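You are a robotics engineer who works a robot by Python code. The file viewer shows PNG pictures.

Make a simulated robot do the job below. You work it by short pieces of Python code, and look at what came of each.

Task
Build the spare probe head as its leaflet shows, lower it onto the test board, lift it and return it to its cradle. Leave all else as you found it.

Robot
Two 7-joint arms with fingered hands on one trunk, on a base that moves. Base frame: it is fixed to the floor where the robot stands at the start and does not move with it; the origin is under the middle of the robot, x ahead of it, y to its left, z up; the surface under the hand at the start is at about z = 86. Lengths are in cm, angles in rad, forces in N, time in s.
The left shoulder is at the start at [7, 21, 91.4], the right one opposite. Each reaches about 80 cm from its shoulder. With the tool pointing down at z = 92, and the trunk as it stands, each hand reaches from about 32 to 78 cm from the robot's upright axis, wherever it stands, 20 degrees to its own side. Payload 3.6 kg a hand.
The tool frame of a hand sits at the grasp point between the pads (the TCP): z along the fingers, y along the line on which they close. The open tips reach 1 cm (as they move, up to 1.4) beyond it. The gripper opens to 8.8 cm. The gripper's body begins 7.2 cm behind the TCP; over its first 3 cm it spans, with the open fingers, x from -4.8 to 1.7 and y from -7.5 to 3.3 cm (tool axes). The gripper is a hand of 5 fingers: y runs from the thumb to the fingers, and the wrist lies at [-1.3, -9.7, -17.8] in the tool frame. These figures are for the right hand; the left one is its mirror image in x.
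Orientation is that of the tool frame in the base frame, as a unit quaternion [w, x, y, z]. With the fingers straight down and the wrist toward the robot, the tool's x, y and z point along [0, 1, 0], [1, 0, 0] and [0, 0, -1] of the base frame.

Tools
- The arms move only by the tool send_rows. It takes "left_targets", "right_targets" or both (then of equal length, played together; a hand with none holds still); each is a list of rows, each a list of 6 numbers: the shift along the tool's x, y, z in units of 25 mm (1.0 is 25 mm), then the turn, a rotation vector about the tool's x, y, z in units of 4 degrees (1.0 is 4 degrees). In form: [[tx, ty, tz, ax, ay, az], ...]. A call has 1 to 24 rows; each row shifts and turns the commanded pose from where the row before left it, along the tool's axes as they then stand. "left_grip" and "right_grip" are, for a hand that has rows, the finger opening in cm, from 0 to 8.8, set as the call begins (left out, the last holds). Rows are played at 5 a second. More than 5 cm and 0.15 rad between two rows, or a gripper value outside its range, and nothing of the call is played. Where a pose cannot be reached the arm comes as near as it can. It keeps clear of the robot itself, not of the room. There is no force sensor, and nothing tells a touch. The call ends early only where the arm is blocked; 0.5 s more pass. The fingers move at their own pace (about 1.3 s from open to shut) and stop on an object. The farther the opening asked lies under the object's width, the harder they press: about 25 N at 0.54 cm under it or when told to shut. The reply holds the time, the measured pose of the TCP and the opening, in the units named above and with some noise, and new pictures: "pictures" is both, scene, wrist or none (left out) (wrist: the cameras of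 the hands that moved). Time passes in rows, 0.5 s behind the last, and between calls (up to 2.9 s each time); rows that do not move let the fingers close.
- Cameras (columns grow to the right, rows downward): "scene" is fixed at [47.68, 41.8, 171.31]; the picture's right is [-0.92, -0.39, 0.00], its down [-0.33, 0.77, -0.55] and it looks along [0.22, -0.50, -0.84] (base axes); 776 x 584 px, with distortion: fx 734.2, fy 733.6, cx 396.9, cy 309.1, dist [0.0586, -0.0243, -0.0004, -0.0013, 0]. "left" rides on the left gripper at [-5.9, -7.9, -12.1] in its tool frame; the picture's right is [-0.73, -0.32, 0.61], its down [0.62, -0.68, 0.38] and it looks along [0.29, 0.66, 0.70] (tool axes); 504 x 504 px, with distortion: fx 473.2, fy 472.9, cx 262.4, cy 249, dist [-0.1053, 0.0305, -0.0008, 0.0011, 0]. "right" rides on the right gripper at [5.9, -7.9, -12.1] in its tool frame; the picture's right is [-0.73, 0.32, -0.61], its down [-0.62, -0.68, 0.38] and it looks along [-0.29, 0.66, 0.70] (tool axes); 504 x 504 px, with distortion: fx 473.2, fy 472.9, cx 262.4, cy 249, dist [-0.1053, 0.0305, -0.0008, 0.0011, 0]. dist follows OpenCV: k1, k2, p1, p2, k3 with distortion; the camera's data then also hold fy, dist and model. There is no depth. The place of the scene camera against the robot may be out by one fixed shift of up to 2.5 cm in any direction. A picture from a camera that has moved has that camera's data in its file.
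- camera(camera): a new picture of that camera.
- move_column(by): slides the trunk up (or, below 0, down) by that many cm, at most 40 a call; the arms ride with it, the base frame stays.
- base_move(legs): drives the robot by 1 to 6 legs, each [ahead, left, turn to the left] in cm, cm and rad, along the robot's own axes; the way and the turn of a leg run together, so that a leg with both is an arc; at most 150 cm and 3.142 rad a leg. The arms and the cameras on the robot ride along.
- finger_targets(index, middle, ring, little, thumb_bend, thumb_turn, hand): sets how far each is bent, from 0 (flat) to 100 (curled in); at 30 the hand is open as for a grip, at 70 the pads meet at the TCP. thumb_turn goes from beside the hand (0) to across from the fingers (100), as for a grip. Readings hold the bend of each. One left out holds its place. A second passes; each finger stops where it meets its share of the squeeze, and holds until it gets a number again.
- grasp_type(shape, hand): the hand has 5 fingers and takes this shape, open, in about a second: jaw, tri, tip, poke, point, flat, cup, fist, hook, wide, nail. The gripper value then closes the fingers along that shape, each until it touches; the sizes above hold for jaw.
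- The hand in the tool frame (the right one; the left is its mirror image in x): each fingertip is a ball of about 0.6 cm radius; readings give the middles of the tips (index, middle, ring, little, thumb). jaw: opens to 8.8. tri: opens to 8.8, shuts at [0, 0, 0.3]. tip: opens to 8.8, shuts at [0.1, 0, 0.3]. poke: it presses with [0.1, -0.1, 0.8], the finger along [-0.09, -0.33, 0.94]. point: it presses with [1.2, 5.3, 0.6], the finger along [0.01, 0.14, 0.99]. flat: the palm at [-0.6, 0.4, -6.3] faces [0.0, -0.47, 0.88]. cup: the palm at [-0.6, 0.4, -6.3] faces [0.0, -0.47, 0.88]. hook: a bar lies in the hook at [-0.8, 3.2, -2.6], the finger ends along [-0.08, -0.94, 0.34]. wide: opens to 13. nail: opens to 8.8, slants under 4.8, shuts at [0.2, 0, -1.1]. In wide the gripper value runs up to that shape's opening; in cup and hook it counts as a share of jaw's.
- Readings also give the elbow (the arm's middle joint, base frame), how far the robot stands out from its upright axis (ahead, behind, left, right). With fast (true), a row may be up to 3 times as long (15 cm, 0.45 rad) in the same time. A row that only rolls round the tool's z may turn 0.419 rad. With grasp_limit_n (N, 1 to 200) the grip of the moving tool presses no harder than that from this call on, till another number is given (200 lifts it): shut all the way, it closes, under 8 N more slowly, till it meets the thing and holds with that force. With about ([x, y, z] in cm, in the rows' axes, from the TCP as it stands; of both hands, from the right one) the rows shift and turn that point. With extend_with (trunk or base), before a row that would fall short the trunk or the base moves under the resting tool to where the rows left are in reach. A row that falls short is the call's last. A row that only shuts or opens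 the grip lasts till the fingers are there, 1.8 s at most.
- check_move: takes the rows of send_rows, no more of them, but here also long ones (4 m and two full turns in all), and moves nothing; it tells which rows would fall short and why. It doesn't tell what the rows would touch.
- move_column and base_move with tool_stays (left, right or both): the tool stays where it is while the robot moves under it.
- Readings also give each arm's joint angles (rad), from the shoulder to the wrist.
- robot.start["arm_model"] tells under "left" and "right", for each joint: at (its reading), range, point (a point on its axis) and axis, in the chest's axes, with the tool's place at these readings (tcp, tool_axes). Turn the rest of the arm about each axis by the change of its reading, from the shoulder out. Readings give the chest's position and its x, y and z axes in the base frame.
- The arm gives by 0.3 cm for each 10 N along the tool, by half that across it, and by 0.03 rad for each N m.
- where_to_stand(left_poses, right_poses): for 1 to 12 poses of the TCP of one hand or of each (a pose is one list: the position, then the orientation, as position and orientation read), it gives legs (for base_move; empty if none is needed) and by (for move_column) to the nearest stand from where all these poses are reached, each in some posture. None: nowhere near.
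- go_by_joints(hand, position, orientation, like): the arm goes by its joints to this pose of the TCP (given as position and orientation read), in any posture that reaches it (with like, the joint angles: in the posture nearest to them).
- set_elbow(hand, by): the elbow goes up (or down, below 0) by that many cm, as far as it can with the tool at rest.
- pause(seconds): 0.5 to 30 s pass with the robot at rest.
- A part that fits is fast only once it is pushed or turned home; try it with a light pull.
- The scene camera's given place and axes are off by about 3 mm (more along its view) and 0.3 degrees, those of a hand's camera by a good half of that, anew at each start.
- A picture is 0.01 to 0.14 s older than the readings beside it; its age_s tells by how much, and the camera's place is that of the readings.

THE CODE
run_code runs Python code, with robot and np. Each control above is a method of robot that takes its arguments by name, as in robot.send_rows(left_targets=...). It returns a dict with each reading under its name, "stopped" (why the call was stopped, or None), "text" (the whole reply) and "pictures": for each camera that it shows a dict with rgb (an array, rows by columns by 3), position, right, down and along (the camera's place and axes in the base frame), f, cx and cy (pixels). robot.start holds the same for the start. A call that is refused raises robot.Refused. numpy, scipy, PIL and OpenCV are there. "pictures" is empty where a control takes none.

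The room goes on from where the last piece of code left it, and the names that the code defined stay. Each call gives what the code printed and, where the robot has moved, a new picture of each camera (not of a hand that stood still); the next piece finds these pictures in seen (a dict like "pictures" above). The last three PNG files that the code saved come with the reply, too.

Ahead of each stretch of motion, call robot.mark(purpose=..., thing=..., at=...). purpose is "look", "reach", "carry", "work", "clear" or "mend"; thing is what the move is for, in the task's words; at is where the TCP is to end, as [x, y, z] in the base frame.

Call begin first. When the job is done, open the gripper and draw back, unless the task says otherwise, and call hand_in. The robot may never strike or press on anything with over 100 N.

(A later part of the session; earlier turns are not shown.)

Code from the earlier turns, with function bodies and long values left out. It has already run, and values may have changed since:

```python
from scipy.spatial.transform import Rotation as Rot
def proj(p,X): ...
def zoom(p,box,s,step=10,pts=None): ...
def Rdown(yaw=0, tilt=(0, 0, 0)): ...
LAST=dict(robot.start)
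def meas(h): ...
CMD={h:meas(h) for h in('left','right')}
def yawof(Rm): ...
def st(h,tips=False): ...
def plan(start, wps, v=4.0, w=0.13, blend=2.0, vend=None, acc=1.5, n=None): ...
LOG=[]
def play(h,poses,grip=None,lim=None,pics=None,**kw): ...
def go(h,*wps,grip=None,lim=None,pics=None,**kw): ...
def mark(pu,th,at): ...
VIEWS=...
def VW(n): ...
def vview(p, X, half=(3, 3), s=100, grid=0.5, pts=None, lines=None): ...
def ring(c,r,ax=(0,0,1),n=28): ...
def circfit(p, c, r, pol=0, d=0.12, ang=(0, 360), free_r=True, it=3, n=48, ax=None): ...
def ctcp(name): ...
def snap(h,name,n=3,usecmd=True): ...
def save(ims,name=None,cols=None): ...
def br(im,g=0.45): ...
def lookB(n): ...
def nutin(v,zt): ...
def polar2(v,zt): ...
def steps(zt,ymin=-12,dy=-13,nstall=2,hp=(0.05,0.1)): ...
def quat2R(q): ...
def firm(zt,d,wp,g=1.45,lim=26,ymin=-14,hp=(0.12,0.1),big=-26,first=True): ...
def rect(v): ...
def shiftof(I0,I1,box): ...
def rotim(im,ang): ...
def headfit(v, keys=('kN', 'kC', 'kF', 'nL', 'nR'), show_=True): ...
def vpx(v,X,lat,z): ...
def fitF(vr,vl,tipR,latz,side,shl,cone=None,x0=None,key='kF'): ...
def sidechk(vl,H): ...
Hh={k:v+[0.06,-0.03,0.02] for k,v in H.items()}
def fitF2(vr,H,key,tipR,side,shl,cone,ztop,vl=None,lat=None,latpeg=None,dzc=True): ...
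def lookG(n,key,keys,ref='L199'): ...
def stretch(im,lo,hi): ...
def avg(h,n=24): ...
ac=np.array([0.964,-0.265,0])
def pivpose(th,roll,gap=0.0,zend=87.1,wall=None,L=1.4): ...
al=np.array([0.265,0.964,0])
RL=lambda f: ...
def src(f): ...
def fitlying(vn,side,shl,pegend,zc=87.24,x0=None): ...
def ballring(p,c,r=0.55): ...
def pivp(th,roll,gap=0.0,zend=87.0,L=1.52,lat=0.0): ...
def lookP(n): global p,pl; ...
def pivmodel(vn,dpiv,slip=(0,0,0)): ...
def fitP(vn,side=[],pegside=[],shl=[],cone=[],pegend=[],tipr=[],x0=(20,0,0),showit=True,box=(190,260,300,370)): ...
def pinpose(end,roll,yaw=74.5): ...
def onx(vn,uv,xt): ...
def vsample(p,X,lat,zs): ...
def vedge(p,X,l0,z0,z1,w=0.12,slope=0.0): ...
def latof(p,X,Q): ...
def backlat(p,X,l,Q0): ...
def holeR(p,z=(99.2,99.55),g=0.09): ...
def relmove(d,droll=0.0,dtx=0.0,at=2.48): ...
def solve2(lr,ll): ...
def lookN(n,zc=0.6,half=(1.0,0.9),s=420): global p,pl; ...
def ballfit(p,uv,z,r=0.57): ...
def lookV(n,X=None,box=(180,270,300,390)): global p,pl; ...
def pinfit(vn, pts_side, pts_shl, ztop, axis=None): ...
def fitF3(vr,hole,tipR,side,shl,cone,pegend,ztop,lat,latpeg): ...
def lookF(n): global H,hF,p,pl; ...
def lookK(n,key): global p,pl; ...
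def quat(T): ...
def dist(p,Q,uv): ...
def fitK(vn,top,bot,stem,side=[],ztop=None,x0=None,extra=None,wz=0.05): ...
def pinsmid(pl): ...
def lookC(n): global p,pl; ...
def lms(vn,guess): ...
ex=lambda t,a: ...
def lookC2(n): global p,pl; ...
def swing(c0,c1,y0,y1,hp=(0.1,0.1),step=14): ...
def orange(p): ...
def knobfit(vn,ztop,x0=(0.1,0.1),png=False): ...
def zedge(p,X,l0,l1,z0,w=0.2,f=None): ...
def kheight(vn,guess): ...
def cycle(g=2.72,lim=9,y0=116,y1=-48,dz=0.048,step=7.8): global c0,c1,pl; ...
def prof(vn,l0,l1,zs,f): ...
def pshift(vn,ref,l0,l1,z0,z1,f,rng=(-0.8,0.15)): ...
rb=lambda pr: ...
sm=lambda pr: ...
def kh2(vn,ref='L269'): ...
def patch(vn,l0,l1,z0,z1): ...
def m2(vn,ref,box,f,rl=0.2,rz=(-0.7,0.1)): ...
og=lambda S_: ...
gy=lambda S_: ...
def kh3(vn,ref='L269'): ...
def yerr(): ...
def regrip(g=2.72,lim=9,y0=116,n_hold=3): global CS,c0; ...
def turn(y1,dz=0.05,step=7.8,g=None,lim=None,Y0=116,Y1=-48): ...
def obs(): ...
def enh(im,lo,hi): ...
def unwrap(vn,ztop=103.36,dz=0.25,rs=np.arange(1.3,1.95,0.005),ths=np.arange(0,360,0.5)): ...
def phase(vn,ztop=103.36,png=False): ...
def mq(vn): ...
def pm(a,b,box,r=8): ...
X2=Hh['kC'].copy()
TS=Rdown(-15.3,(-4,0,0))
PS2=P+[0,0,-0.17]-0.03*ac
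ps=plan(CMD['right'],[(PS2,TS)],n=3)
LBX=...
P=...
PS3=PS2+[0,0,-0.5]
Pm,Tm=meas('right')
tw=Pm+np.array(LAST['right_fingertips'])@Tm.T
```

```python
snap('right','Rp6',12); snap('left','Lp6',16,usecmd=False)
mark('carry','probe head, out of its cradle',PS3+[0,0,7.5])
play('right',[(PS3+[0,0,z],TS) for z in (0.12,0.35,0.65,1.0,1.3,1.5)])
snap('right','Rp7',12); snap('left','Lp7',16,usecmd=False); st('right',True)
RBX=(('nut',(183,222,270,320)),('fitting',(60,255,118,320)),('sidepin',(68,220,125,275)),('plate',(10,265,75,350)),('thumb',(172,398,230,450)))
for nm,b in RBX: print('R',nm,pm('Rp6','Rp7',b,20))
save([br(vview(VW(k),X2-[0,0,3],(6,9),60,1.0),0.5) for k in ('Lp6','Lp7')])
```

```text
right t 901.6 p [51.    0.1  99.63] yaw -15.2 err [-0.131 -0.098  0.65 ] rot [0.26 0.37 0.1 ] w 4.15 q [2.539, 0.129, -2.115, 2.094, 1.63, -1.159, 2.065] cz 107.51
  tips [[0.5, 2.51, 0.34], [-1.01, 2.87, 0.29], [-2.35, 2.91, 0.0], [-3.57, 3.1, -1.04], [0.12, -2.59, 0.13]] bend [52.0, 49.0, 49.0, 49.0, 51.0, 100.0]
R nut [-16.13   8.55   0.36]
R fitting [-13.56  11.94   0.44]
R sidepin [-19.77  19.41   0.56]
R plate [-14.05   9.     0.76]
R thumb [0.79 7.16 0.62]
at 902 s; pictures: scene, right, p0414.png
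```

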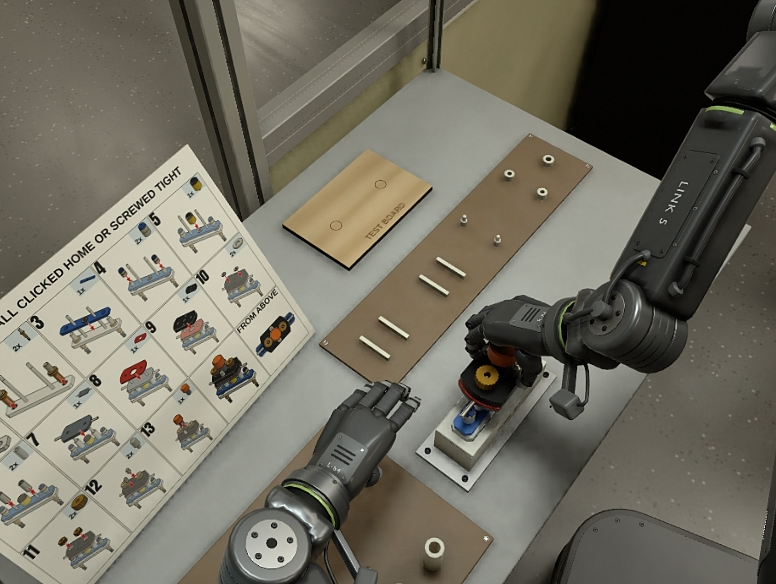

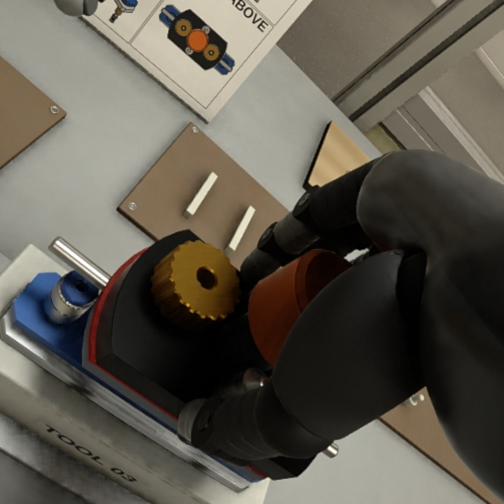

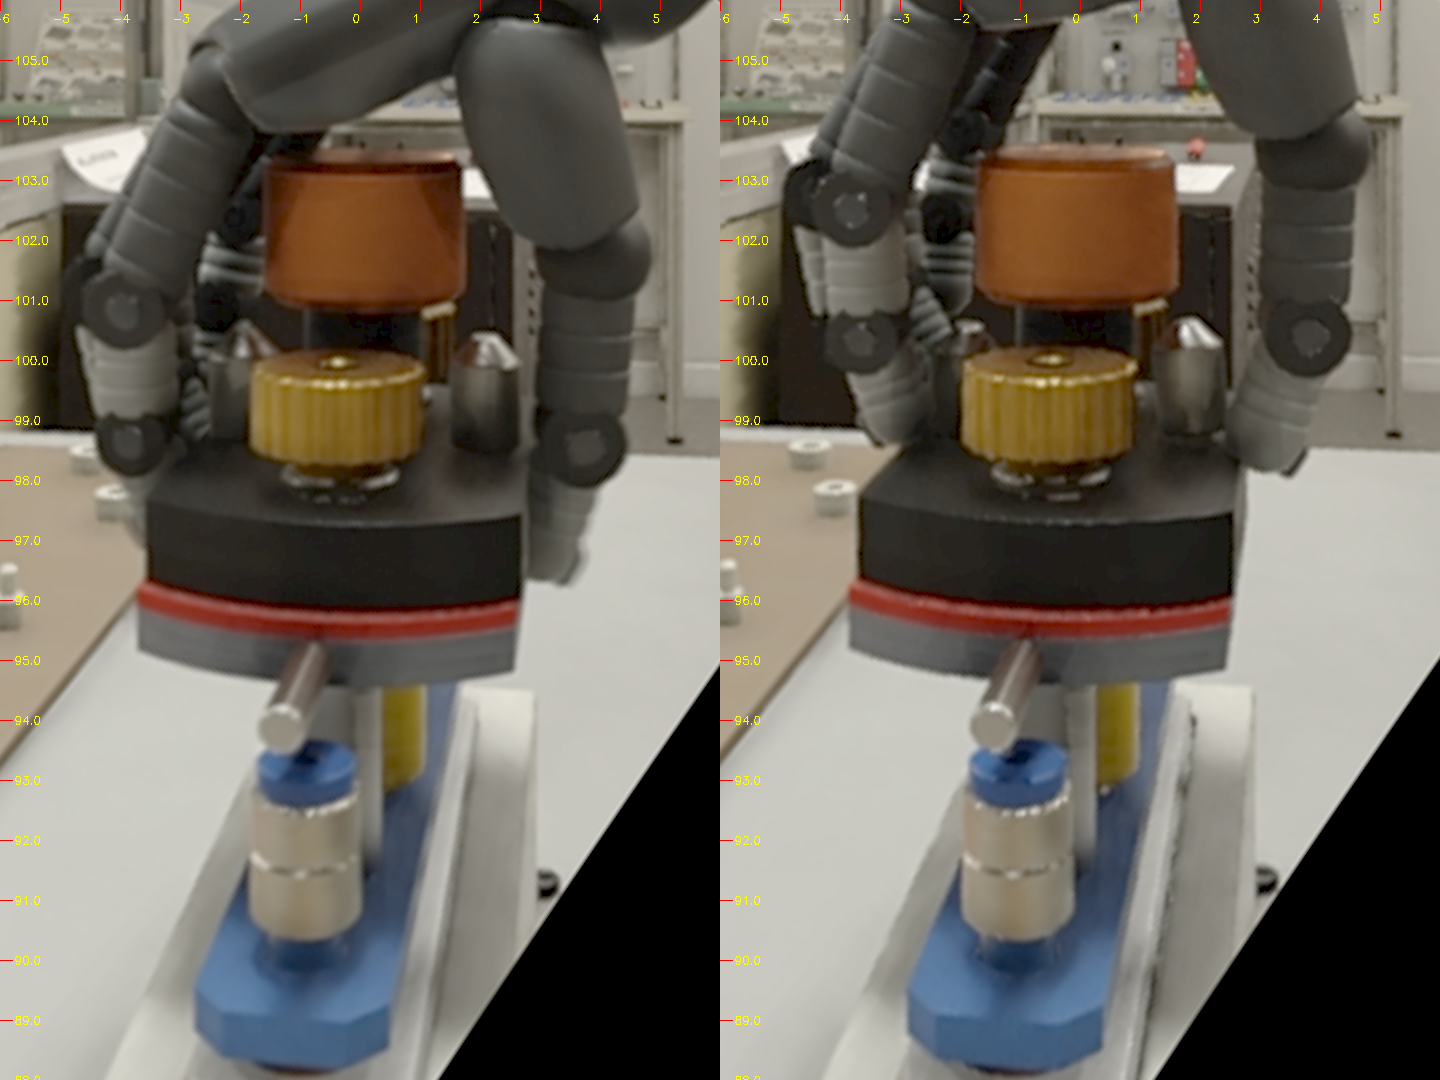

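```python
mark('mend','probe head, let go of the pins',CMD['right'][0])
play('right',[CMD['right']]*3,grip=7.2,lim=30)
snap('right','Rp8',12); snap('left','Lp8',16,usecmd=False); st('right',True)
save([br(vview(VW(k),X2-[0,0,0.5],(4,3),85,0.5),0.5) for k in ('Lp4','Lp7','Lp8')])
for nm,b in LBX: print(nm,pm('Lp4','Lp8',b))
```

```text
right t 903.1 p [51.2   0.16 98.97] yaw -15.0 err [ 0.069 -0.038 -0.01 ] rot [0.07 0.23 0.26] w 7.2 q [2.538, 0.12, -2.122, 2.103, 1.616, -1.155, 2.084] cz 107.39
  tips [[0.55, 4.34, 0.38], [-0.97, 4.17, 0.26], [-2.39, 4.23, -0.02], [-3.49, 4.12, -1.33], [-0.02, -4.24, 0.24]] bend [37.0, 38.0, 38.0, 39.0, 38.0, 98.0]
scaled 0.9558823529411765
rails [0.15 0.09 1.  ]
knob [-0.11  0.09  0.92]
nut [-0.81  0.8   0.87]
stack [-0.75  0.78  0.91]
fitting [-0.39  0.65  0.9 ]
screw [ 0.25 -0.02  0.99]
at 903 s; pictures: scene, right, p0415.png
```

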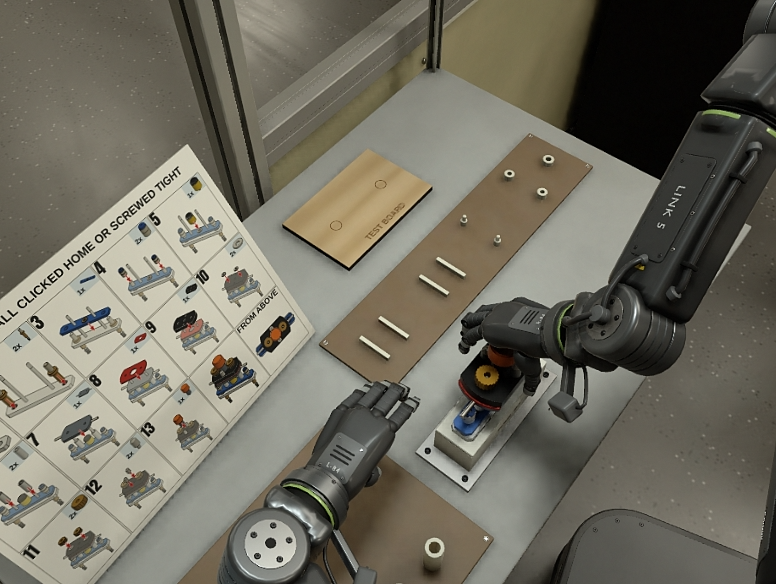

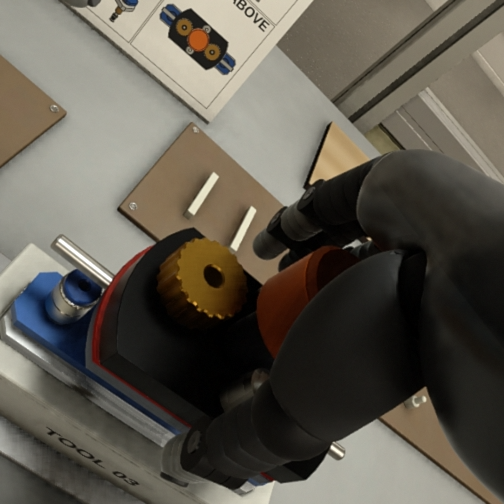

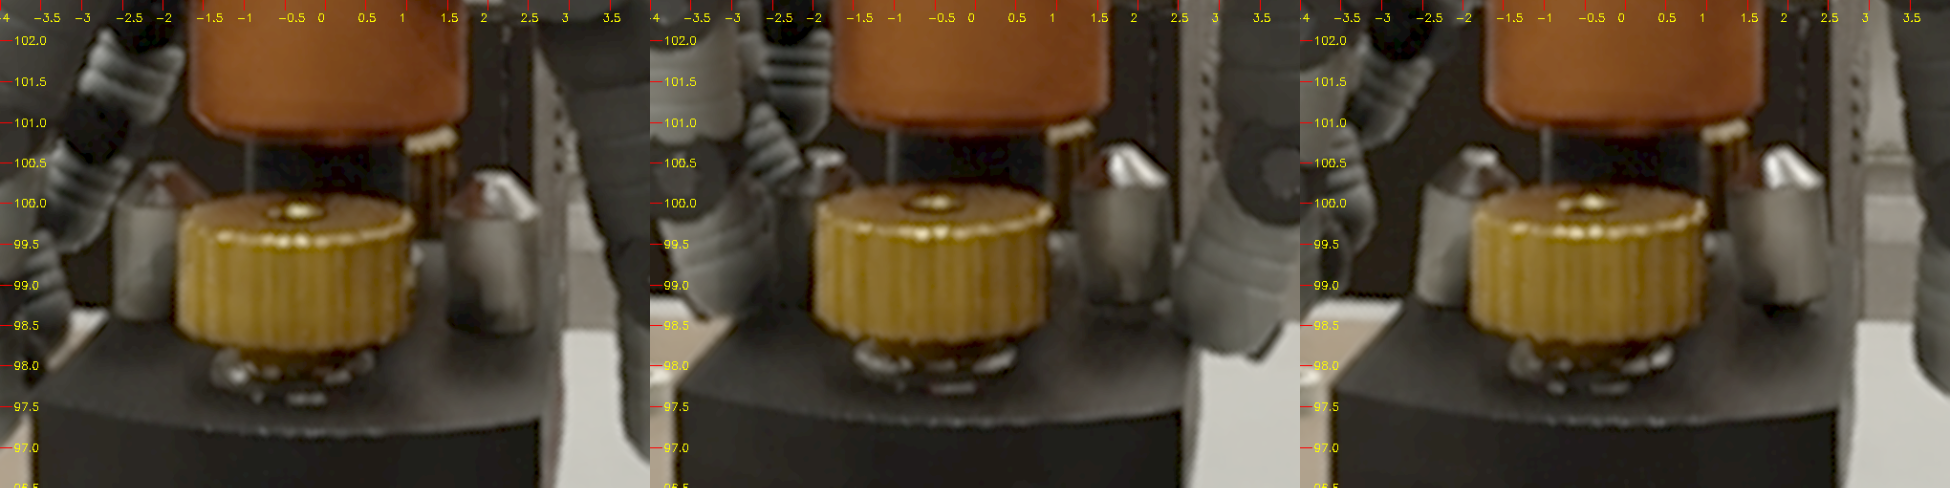

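```python
for k in ('Lp2','Lp3','Lp4','Lp5','Lp6','Lp7','Lp8'):
    s=pm('Lp0',k,(280,295,345,365)); h,p=VIEWS[k]
    for kk in('position','right','down','along'): p[kk]=VIEWS['Lp0'][1][kk]
    p['cx']=VIEWS['Lp0'][1]['cx']+s[0]; p['cy']=VIEWS['Lp0'][1]['cy']+s[1]
X3=Hh['kC'].copy(); X3[2]=99.8
save([br(vview(VW(k),X3,(3.2,1.9),150,0.5),0.45) for k in ('Lp0','Lp8')])
print([k for k in VIEWS][:40])
for h,(P,T),L in LOG:
    if h=='right' and L['right_shape']=='poke' and L['time']>600: print(L['time'],P.round(2).tolist(),'%.0f'%yawof(T),T[:,2].round(2).tolist(),(np.array(L['right_position'])-P).round(2).tolist(),L['right_fingertips'])
```

```text
['S', 'S0', 'L0', 'L1', 'R0', 'R1', 'R2', 'L2', 'R3', 'L3', 'R4', 'L4', 'R5', 'S2', 'L5', 'R6', 'S3', 'L6', 'R7', 'S4', 'L7', 'R8', 'L8', 'L9', 'R9', 'L10', 'R10', 'S5', 'L11', 'R11', 'L12', 'R12', 'L13', 'L14', 'L15', 'R15', 'L16', 'R16', 'S6', 'L17']
701.2 [52.75, -0.81, 101.43] -16 [0.34, -0.0, -0.94] [-0.24, 0.14, 0.18] [[0.18, 0.0, 0.3], [-0.78, -0.3, -3.79], [-2.1, -0.57, -4.57], [-3.1, -0.72, -5.08], [0.55, -0.28, -3.36]]
702.9 [53.22, -1.01, 100.93] -16 [0.34, -0.0, -0.94] [-0.48, 0.1, 0.4] [[0.19, 0.15, 0.27], [-0.78, -0.3, -3.79], [-2.1, -0.57, -4.57], [-3.1, -0.72, -5.08], [0.55, -0.28, -3.36]]
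704.0 [53.02, -1.01, 100.33] -16 [0.34, -0.0, -0.94] [-0.44, 0.19, 0.61] [[0.19, 0.15, 0.27], [-0.78, -0.3, -3.79], [-2.1, -0.57, -4.57], [-3.1, -0.72, -5.08], [0.55, -0.28, -3.36]]
705.0 [53.06, -1.01, 99.81] -16 [0.34, -0.0, -0.94] [-0.52, 0.18, 1.02] [[0.19, 0.15, 0.27], [-0.78, -0.3, -3.79], [-2.1, -0.57, -4.57], [-3.1, -0.72, -5.08], [0.49, -0.33, -3.49]]
706.9 [49.07, 0.09, 101.94] -16 [0.34, -0.0, -0.94] [-0.42, 0.12, 0.11] [[0.22, -0.02, 0.16], [-0.78, -0.3, -3.79], [-2.1, -0.57, -4.57], [-3.1, -0.72, -5.08], [0.49, -0.33, -3.49]]
708.7 [49.24, 0.07, 100.59] -16 [0.34, -0.0, -0.94] [-0.34, 0.33, 0.37] [[0.24, 0.02, 0.33], [-0.78, -0.3, -3.79], [-2.1, -0.57, -4.57], [-3.1, -0.72, -5.08], [0.47, -0.32, -3.42]]
709.7 [49.2, 0.01, 99.87] -16 [0.34, -0.0, -0.94] [-0.47, 0.22, 1.03] [[0.15, 0.16, 0.34], [-0.78, -0.3, -3.79], [-2.1, -0.57, -4.57], [-3.1, -0.72, -5.08], [0.47, -0.32, -3.42]]
711.5 [49.09, 0.45, 102.94] -16 [0.0, -0.0, -1.0] [-0.32, 0.2, 0.09] [[0.14, 0.07, 0.32], [-0.78, -0.3, -3.79], [-2.1, -0.57, -4.57], [-3.1, -0.72, -5.08], [0.47, -0.32, -3.42]]
at 903 s; pictures: p0416.png
```

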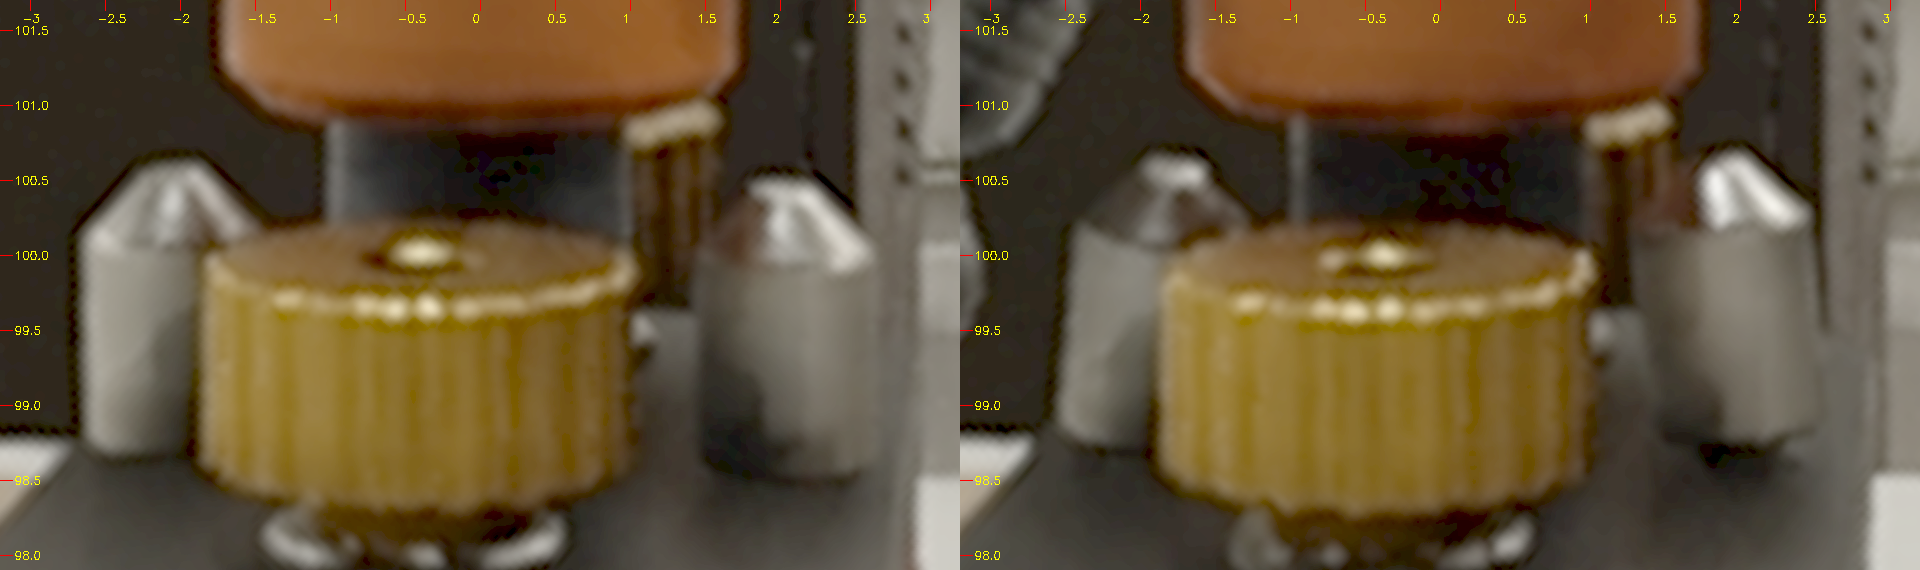

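```python
C=np.array([50.9,-0.1,90.0])
out=[]
for k,(h,p) in VIEWS.items():
    if h=='scene': continue
    q=VW(k); uv=proj(q,C); d=np.linalg.norm(q['position']-C)
    if 60<uv[0]<444 and 60<uv[1]<444 and (C-q['position'])@q['along']>0: out.append((k,p['last']['time'],round(d),np.round(q['position']).tolist()))
print(len(out)); print(out[:14])
save([br(zoom(VW(k),(0,0,504,504),1.9,100),0.75) for k in [o[0] for o in out[:2]]])
save([br(zoom(VW('S0'),(400,330,580,500),6,20),0.8)])
```

```text
Traceback (most recent call last):
  File "code394", line 6, in <module>
    if 60<uv[0]<444 and 60<uv[1]<444 and (C-q['position'])@q['along']>0: out.append((k,p['last']['time'],round(d),np.round(q['position']).tolist()))
                                                                                       ~^^^^^^^^
KeyError: 'last'
at 903 s; pictures: none, as the robot has not moved
```

```python
out=[]
for k,(h,p) in VIEWS.items():
    if h=='scene': continue
    try: q=VW(k)
    except Exception: continue
    uv=proj(q,C); d=np.linalg.norm(q['position']-C)
    if 40<uv[0]<464 and 40<uv[1]<464 and (C-q['position'])@q['along']>0: out.append((k,round(d),np.round(q['position']).tolist()))
print(len(out)); print(out[:14])
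save([br(zoom(VW(k),(0,0,504,504),1.9,100),0.75) for k in [o[0] for o in out[:2]]])
save([br(zoom(VW('S0'),(400,330,580,500),6,20),0.8)])
```

```text
409
[('R2', 37, [47.0, -33.0, 106.0]), ('R3', 37, [47.0, -33.0, 106.0]), ('R4', 37, [47.0, -33.0, 106.0]), ('R5', 37, [47.0, -33.0, 106.0]), ('R6', 37, [47.0, -33.0, 106.0]), ('L6', 19, [42.0, 3.0, 106.0]), ('R7', 37, [47.0, -33.0, 106.0]), ('R8', 37, [47.0, -33.0, 106.0]), ('R9', 37, [47.0, -33.0, 106.0]), ('R10', 37, [47.0, -33.0, 106.0]), ('R11', 37, [47.0, -33.0, 106.0]), ('R12', 37, [47.0, -33.0, 106.0]), ('R15', 37, [47.0, -33.0, 106.0]), ('R16', 37, [47.0, -33.0, 106.0])]
at 903 s; pictures: p0417.png, p0418.png
```

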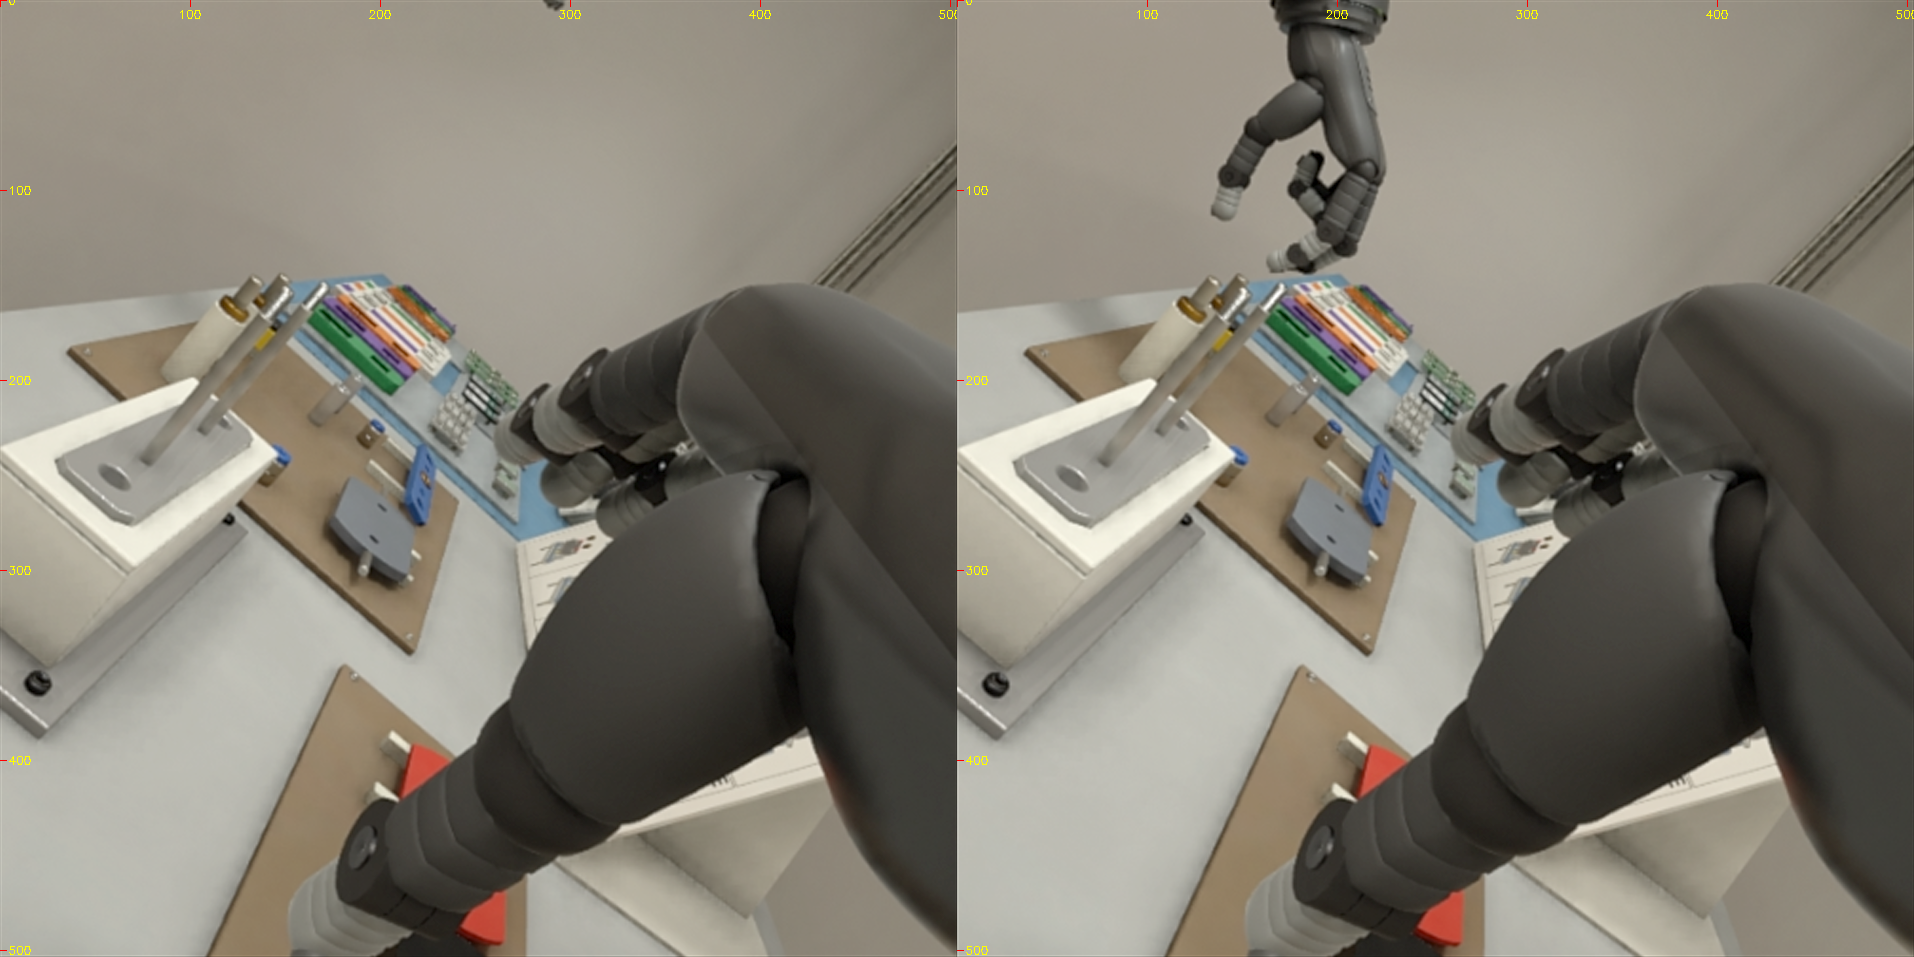

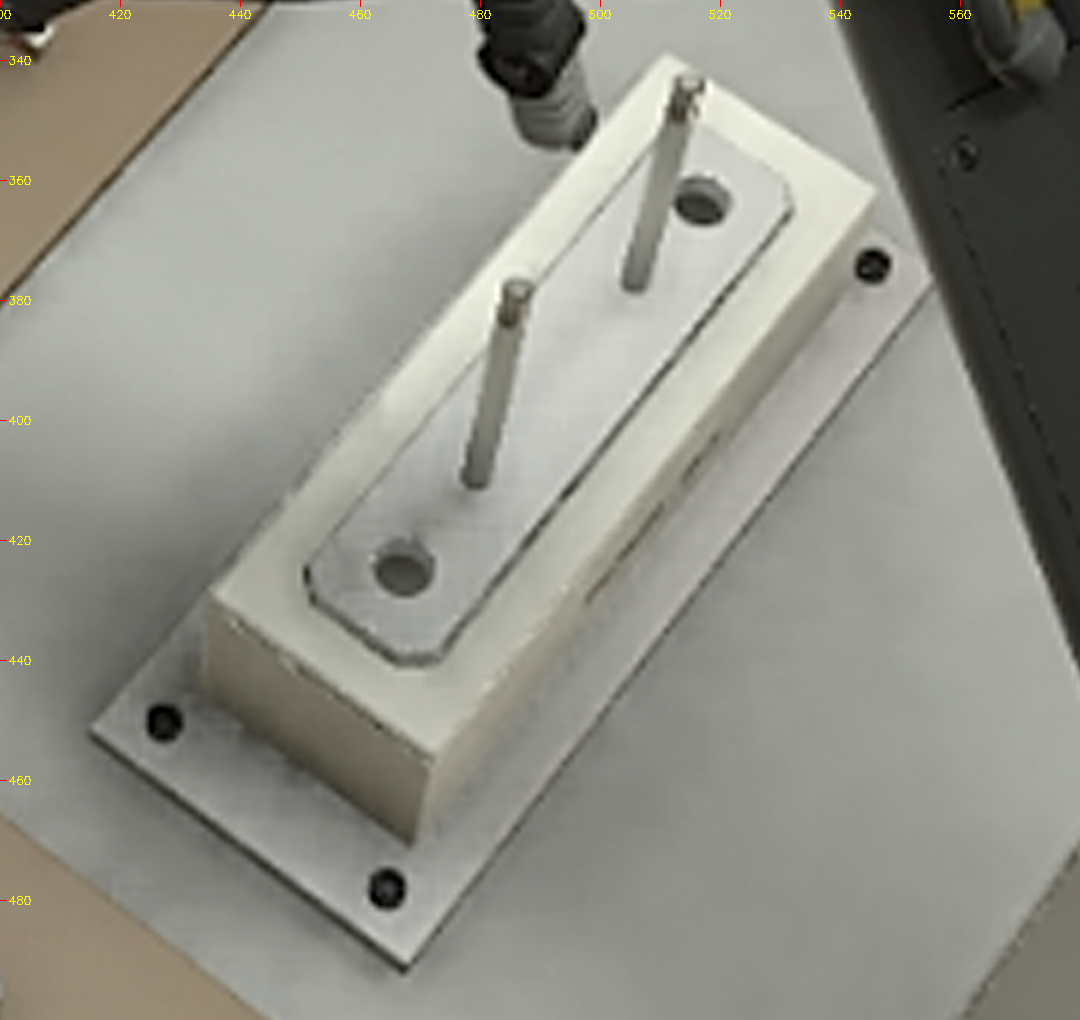

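```python
ks=[(k,p['last']['time']) for k,(h,p) in VIEWS.items() if h=='left' and 'last' in p and p['last'].get('right_shape')=='poke' and p['last']['time']>690]
print(ks)
X4=Hh['kC'].copy(); X4[2]=103.5
sel=[ks[0][0],ks[-1][0]] if len(ks)<4 else [ks[1][0],ks[3][0],ks[-1][0]]
save([br(vview(VW(k),X4,(6,6),52,1.0),0.5) for k in sel])
X3=Hh['kC'].copy(); X3[2]=99.8
save([br(vview(VW(k),X3,(3.2,1.9),75,0.5),0.45) for k,t in ks[:8]],cols=4)
```

```text
[('L245', 699.9), ('L246', 701.2), ('L247', 702.9), ('L248', 704.0), ('L249', 705.0), ('L250', 706.9), ('L251', 708.7), ('L252', 709.7)]
at 903 s; pictures: p0419.png, p0420.png
```

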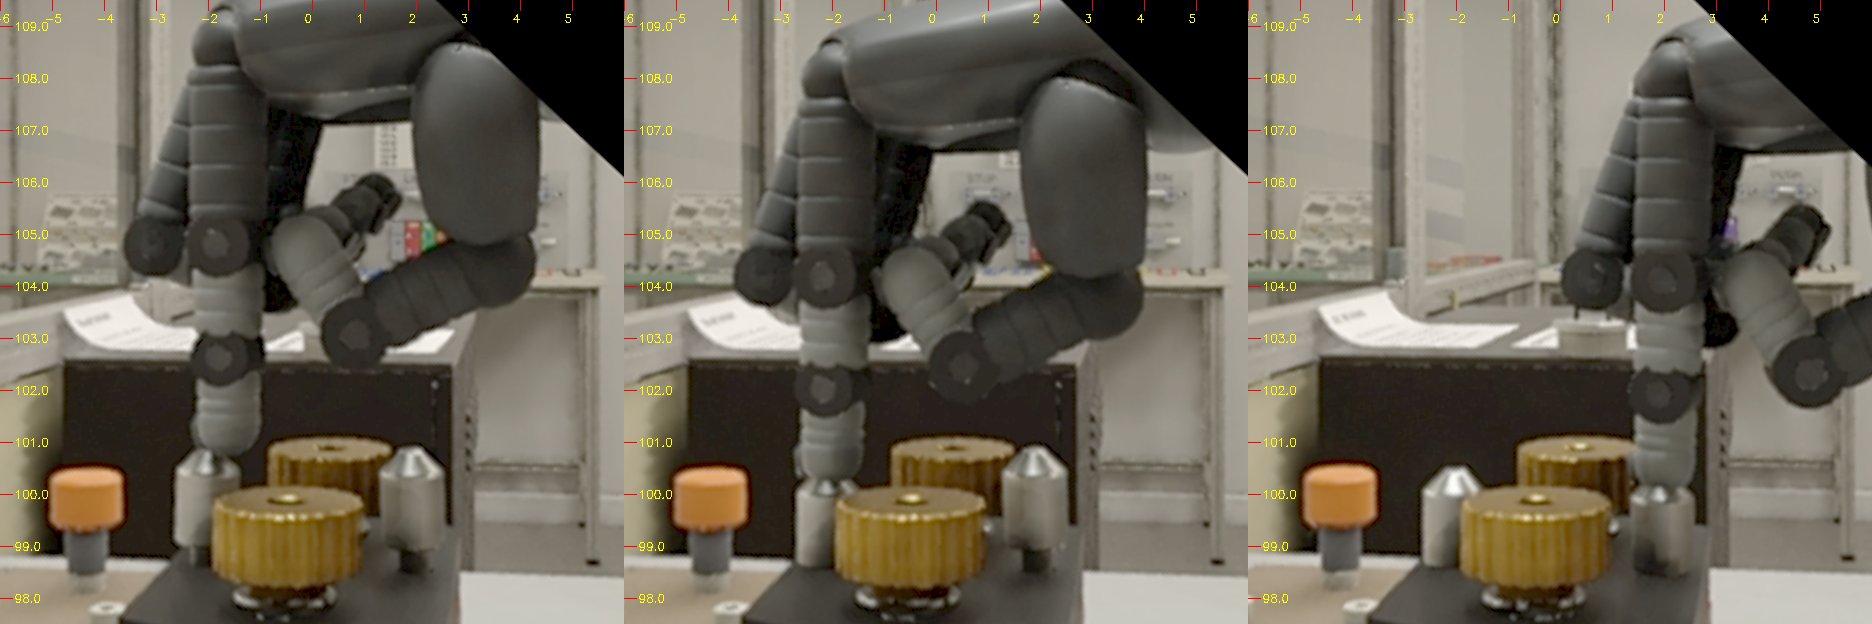

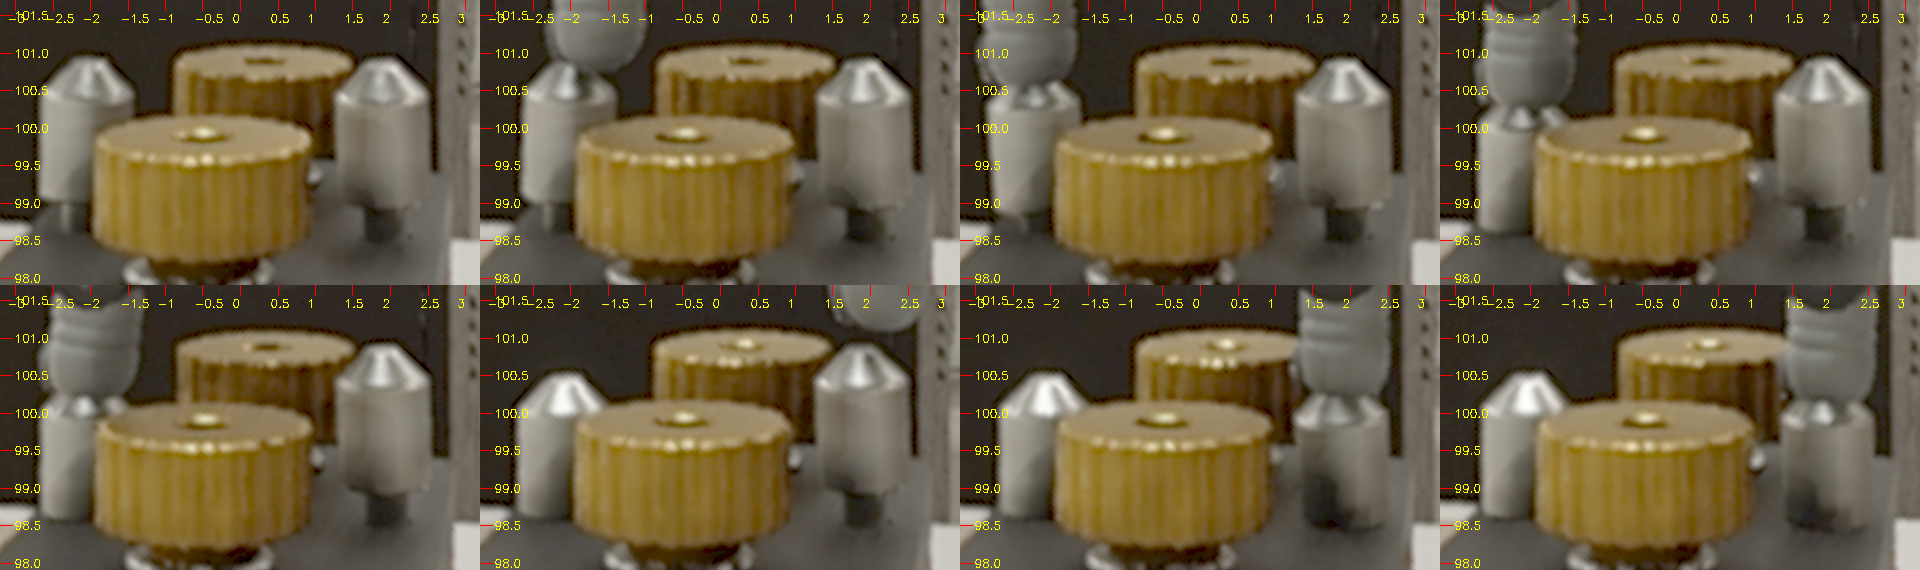

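```python
p=dict(VW('Rp8')); p['rgb']=br(p['rgb'],0.45); c,r=circfit(p,Hh['nL']+[-0.08,-0.09,0],0.35,d=0.2,pol=0); c,r=circfit(p,c,0.35,d=0.08,pol=0); Pc,Tc=ctcp('Rp8'); print(c,r,Pc); kc=c-2.8*al; print('axis',kc,'rel along',(kc-Pc)@al,'across',(kc-Pc)@ac)
TP=Rdown(-15.3,(3,0,0)); P=CMD['right'][0]; PP=P+((kc-Pc)@al+0.1)*al+((kc-Pc)@ac)*ac; PP[2]=102.25; print(P,PP)
mark('mend','steel fittings, press home again',PP-[0,0,1.2])
go('right',(PP,TP),grip=5.8,lim=30,v=1.3,acc=0.8)
play('right',[(PP,TP)]*3,grip=3.3,lim=30)
def lookp(k,zs=101.0,half=(4,3),s=110,show=True):
    snap('right','R'+k,6); snap('left','L'+k,14,usecmd=False); s_=pm('Lp0','L'+k,(280,295,345,365)); h,p=VIEWS['L'+k]
    for kk in('position','right','down','along'): p[kk]=VIEWS['Lp0'][1][kk]
    p['cx']=VIEWS['Lp0'][1]['cx']+s_[0]; p['cy']=VIEWS['Lp0'][1]['cy']+s_[1]
    st('right',True); Xv=Hh['kC'].copy(); Xv[2]=zs
    im=br(vview(VW('L'+k),Xv,half,s,0.5),0.45)
    if show: save([im])
    return im
im=lookp('q2')
```

```text
[ 51.726   2.483 100.46 ] 0.3249206532813506 [51.119  0.156 98.992]
axis [ 50.984  -0.216 100.46 ] rel along -0.394872147789987 across -0.031821787752853985
[51.131  0.198 98.98 ] [ 51.022  -0.078 102.25 ]
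right t 905.9 p [ 50.96   0.12 102.08] yaw -15.1 err [-0.062  0.198 -0.17 ] rot [0.04 0.18 0.19] w 3.31 q [2.531, 0.213, -2.059, 2.016, 1.782, -1.204, 1.874] cz 107.39
  tips [[0.53, 2.25, 0.24], [-0.94, 2.3, 0.33], [-2.3, 2.3, 0.08], [-3.56, 2.56, -0.93], [-0.03, -2.3, 0.27]] bend [55.0, 55.0, 55.0, 55.0, 56.0, 100.0]
at 906 s; pictures: scene, right, p0421.png
```

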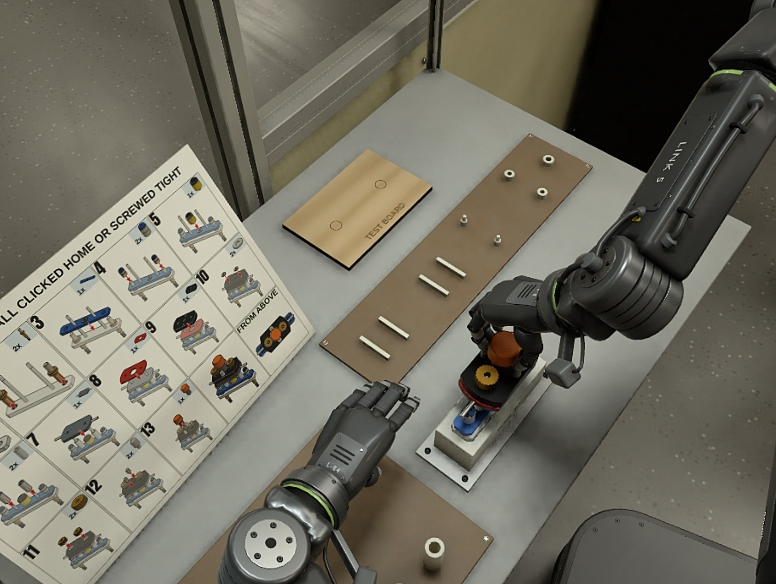

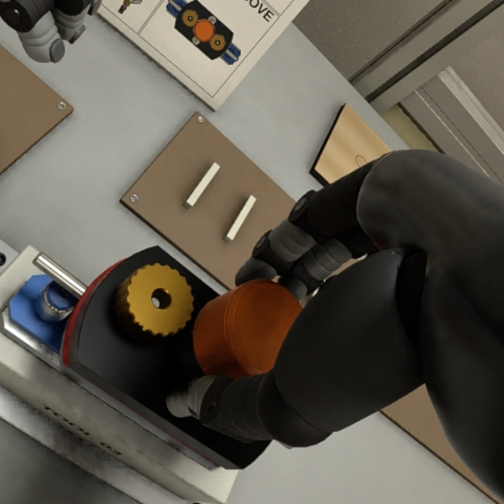

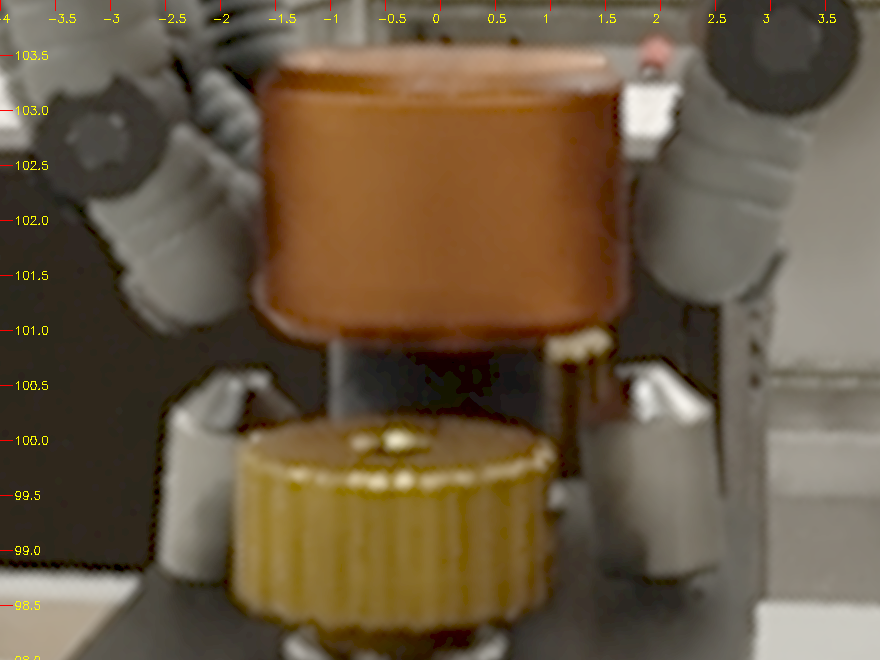

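```python
import types
def knobfit2(vn,ztop):
    return knobfit(vn,ztop)[0]
o=knobfit2('Rq2',103.36); Pc,Tc=ctcp('Rq2'); cw=Pc+Tc@o; print(o,(cw-Pc)@al,(cw-Pc)@ac)
PP2=PP+((cw-Pc)@al+0.08)*al+0.05*ac; print(PP2-PP)
mark('mend','steel fittings, press home again',PP2-[0,0,1.5])
play('right',[(PP2+[0,0,z],TP) for z in (-0.05,-0.2,-0.45,-0.7,-0.9,-1.05)],grip=3.0,lim=30)
im=lookp('q3')
```

```text
[-0.184  0.125 -1.212] -0.18366497228842435 0.19171968111733137
[ 0.021 -0.113  0.   ]
right t 907.3 p [ 51.04  -0.17 101.38] yaw -15.1 err [-0.002  0.021  0.18 ] rot [ 0.15 -0.16  0.18] w 3.19 q [2.531, 0.202, -2.086, 2.026, 1.766, -1.175, 1.892] cz 107.43
  tips [[0.51, 2.05, 0.32], [-0.89, 2.07, 0.34], [-2.29, 2.22, -0.03], [-3.64, 2.28, -1.0], [-0.02, -2.32, 0.2]] bend [57.0, 57.0, 56.0, 56.0, 55.0, 100.0]
at 907 s; pictures: scene, right, p0422.png
```

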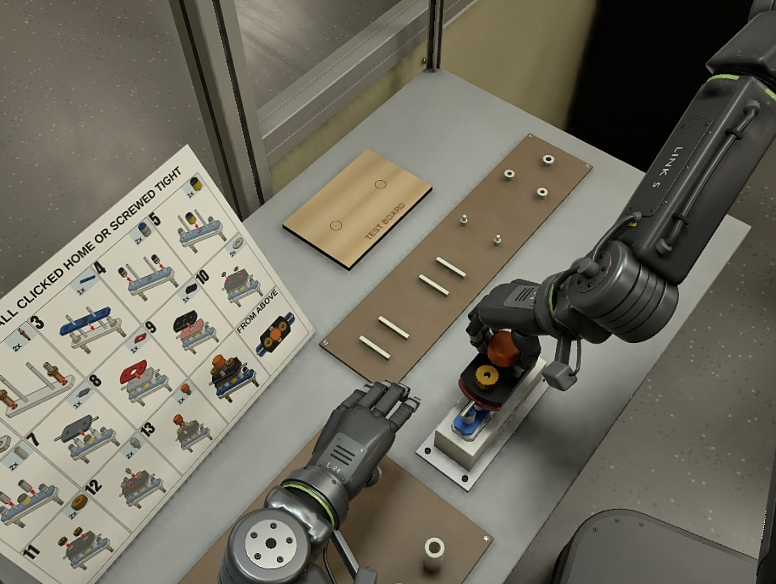

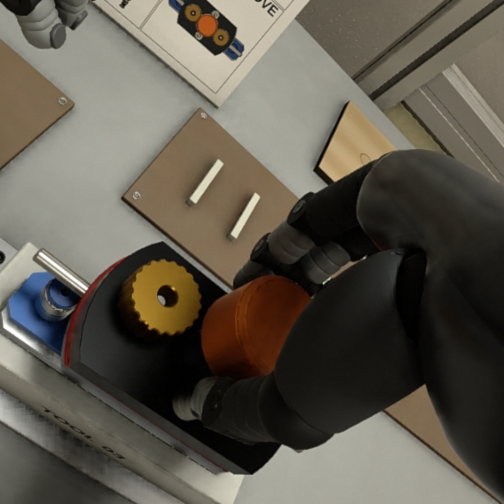

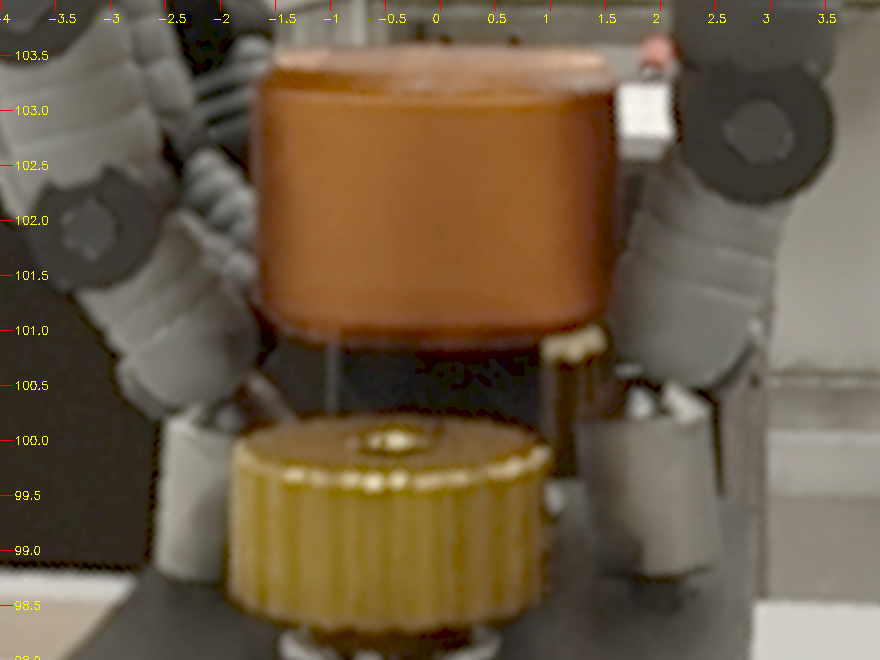

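```python
play('right',[(PP2+[0,0,z],TP) for z in (-1.2,-1.4,-1.55,-1.65)])
im=lookp('q4',zs=100.3)
```

```text
right t 908.7 p [ 51.15  -0.2  101.09] yaw -15.2 err [ 0.108 -0.009  0.49 ] rot [ 0.15 -0.16  0.09] w 2.94 q [2.524, 0.201, -2.089, 2.026, 1.759, -1.173, 1.895] cz 107.42
  tips [[0.52, 2.1, 0.28], [-0.86, 1.87, 0.17], [-2.29, 2.22, -0.03], [-3.64, 2.28, -1.0], [0.02, -2.27, 0.28]] bend [56.0, 59.0, 56.0, 56.0, 57.0, 100.0]
at 909 s; pictures: scene, p0423.png
```

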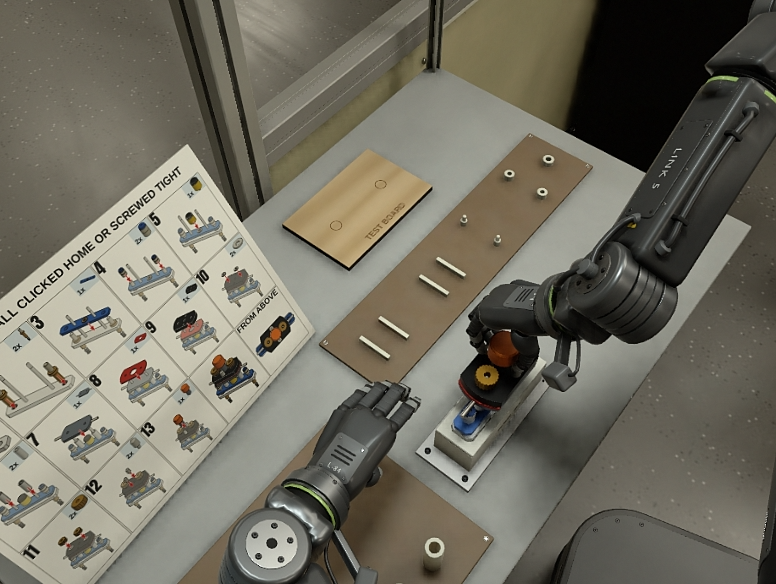

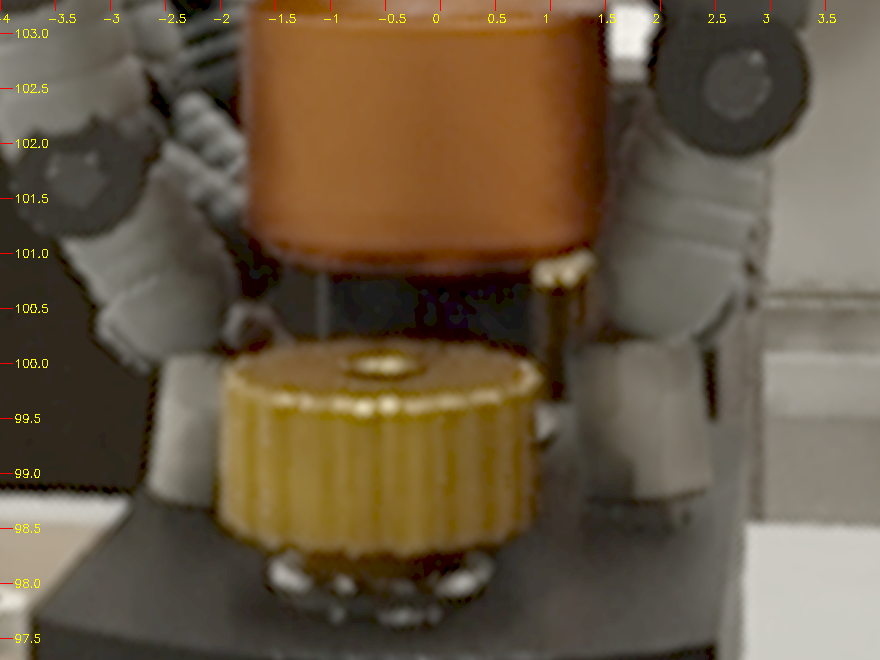

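```python
ims=[]
for k in ('Rq2','Rq3','Rq4'):
    p=dict(VW(k)); p['rgb']=br(p['rgb'],0.45); c,r=circfit(p,Hh['nL']+[-0.03,-0.2,0],0.35,d=0.2,pol=0); c,r=circfit(p,c,0.35,d=0.08,pol=0); Pc,Tc=ctcp(k); kc=c-2.8*al; print(k,c.round(2),round(r,2),'axis rel along %.2f across %.2f'%((kc-Pc)@al,(kc-Pc)@ac))
    pin=kc-2.07*ac; L=VIEWS[k][1]['last']; th=Pc+Tc@np.array(L['right_fingertips'][4])
    pts=np.r_[proj(p,ring(np.r_[pin[:2],98.85],0.6,n=16)),proj(p,ring(np.r_[pin[:2],100.15],0.6,n=16)),[proj(p,np.r_[pin[:2],100.68])],[proj(p,th)]]
    ims.append(zoom(p,(140,340,250,450),5.8,20,pts=pts))
save(ims)
```

```text
Rq2 [ 51.84   2.5  100.46] 0.37 axis rel along -0.15 across 0.24
Rq3 [ 51.77   2.41 100.46] 0.37 axis rel along -0.09 across 0.00
Rq4 [ 51.68   2.53 100.46] 0.37 axis rel along 0.01 across -0.16
at 909 s; pictures: p0424.png
```

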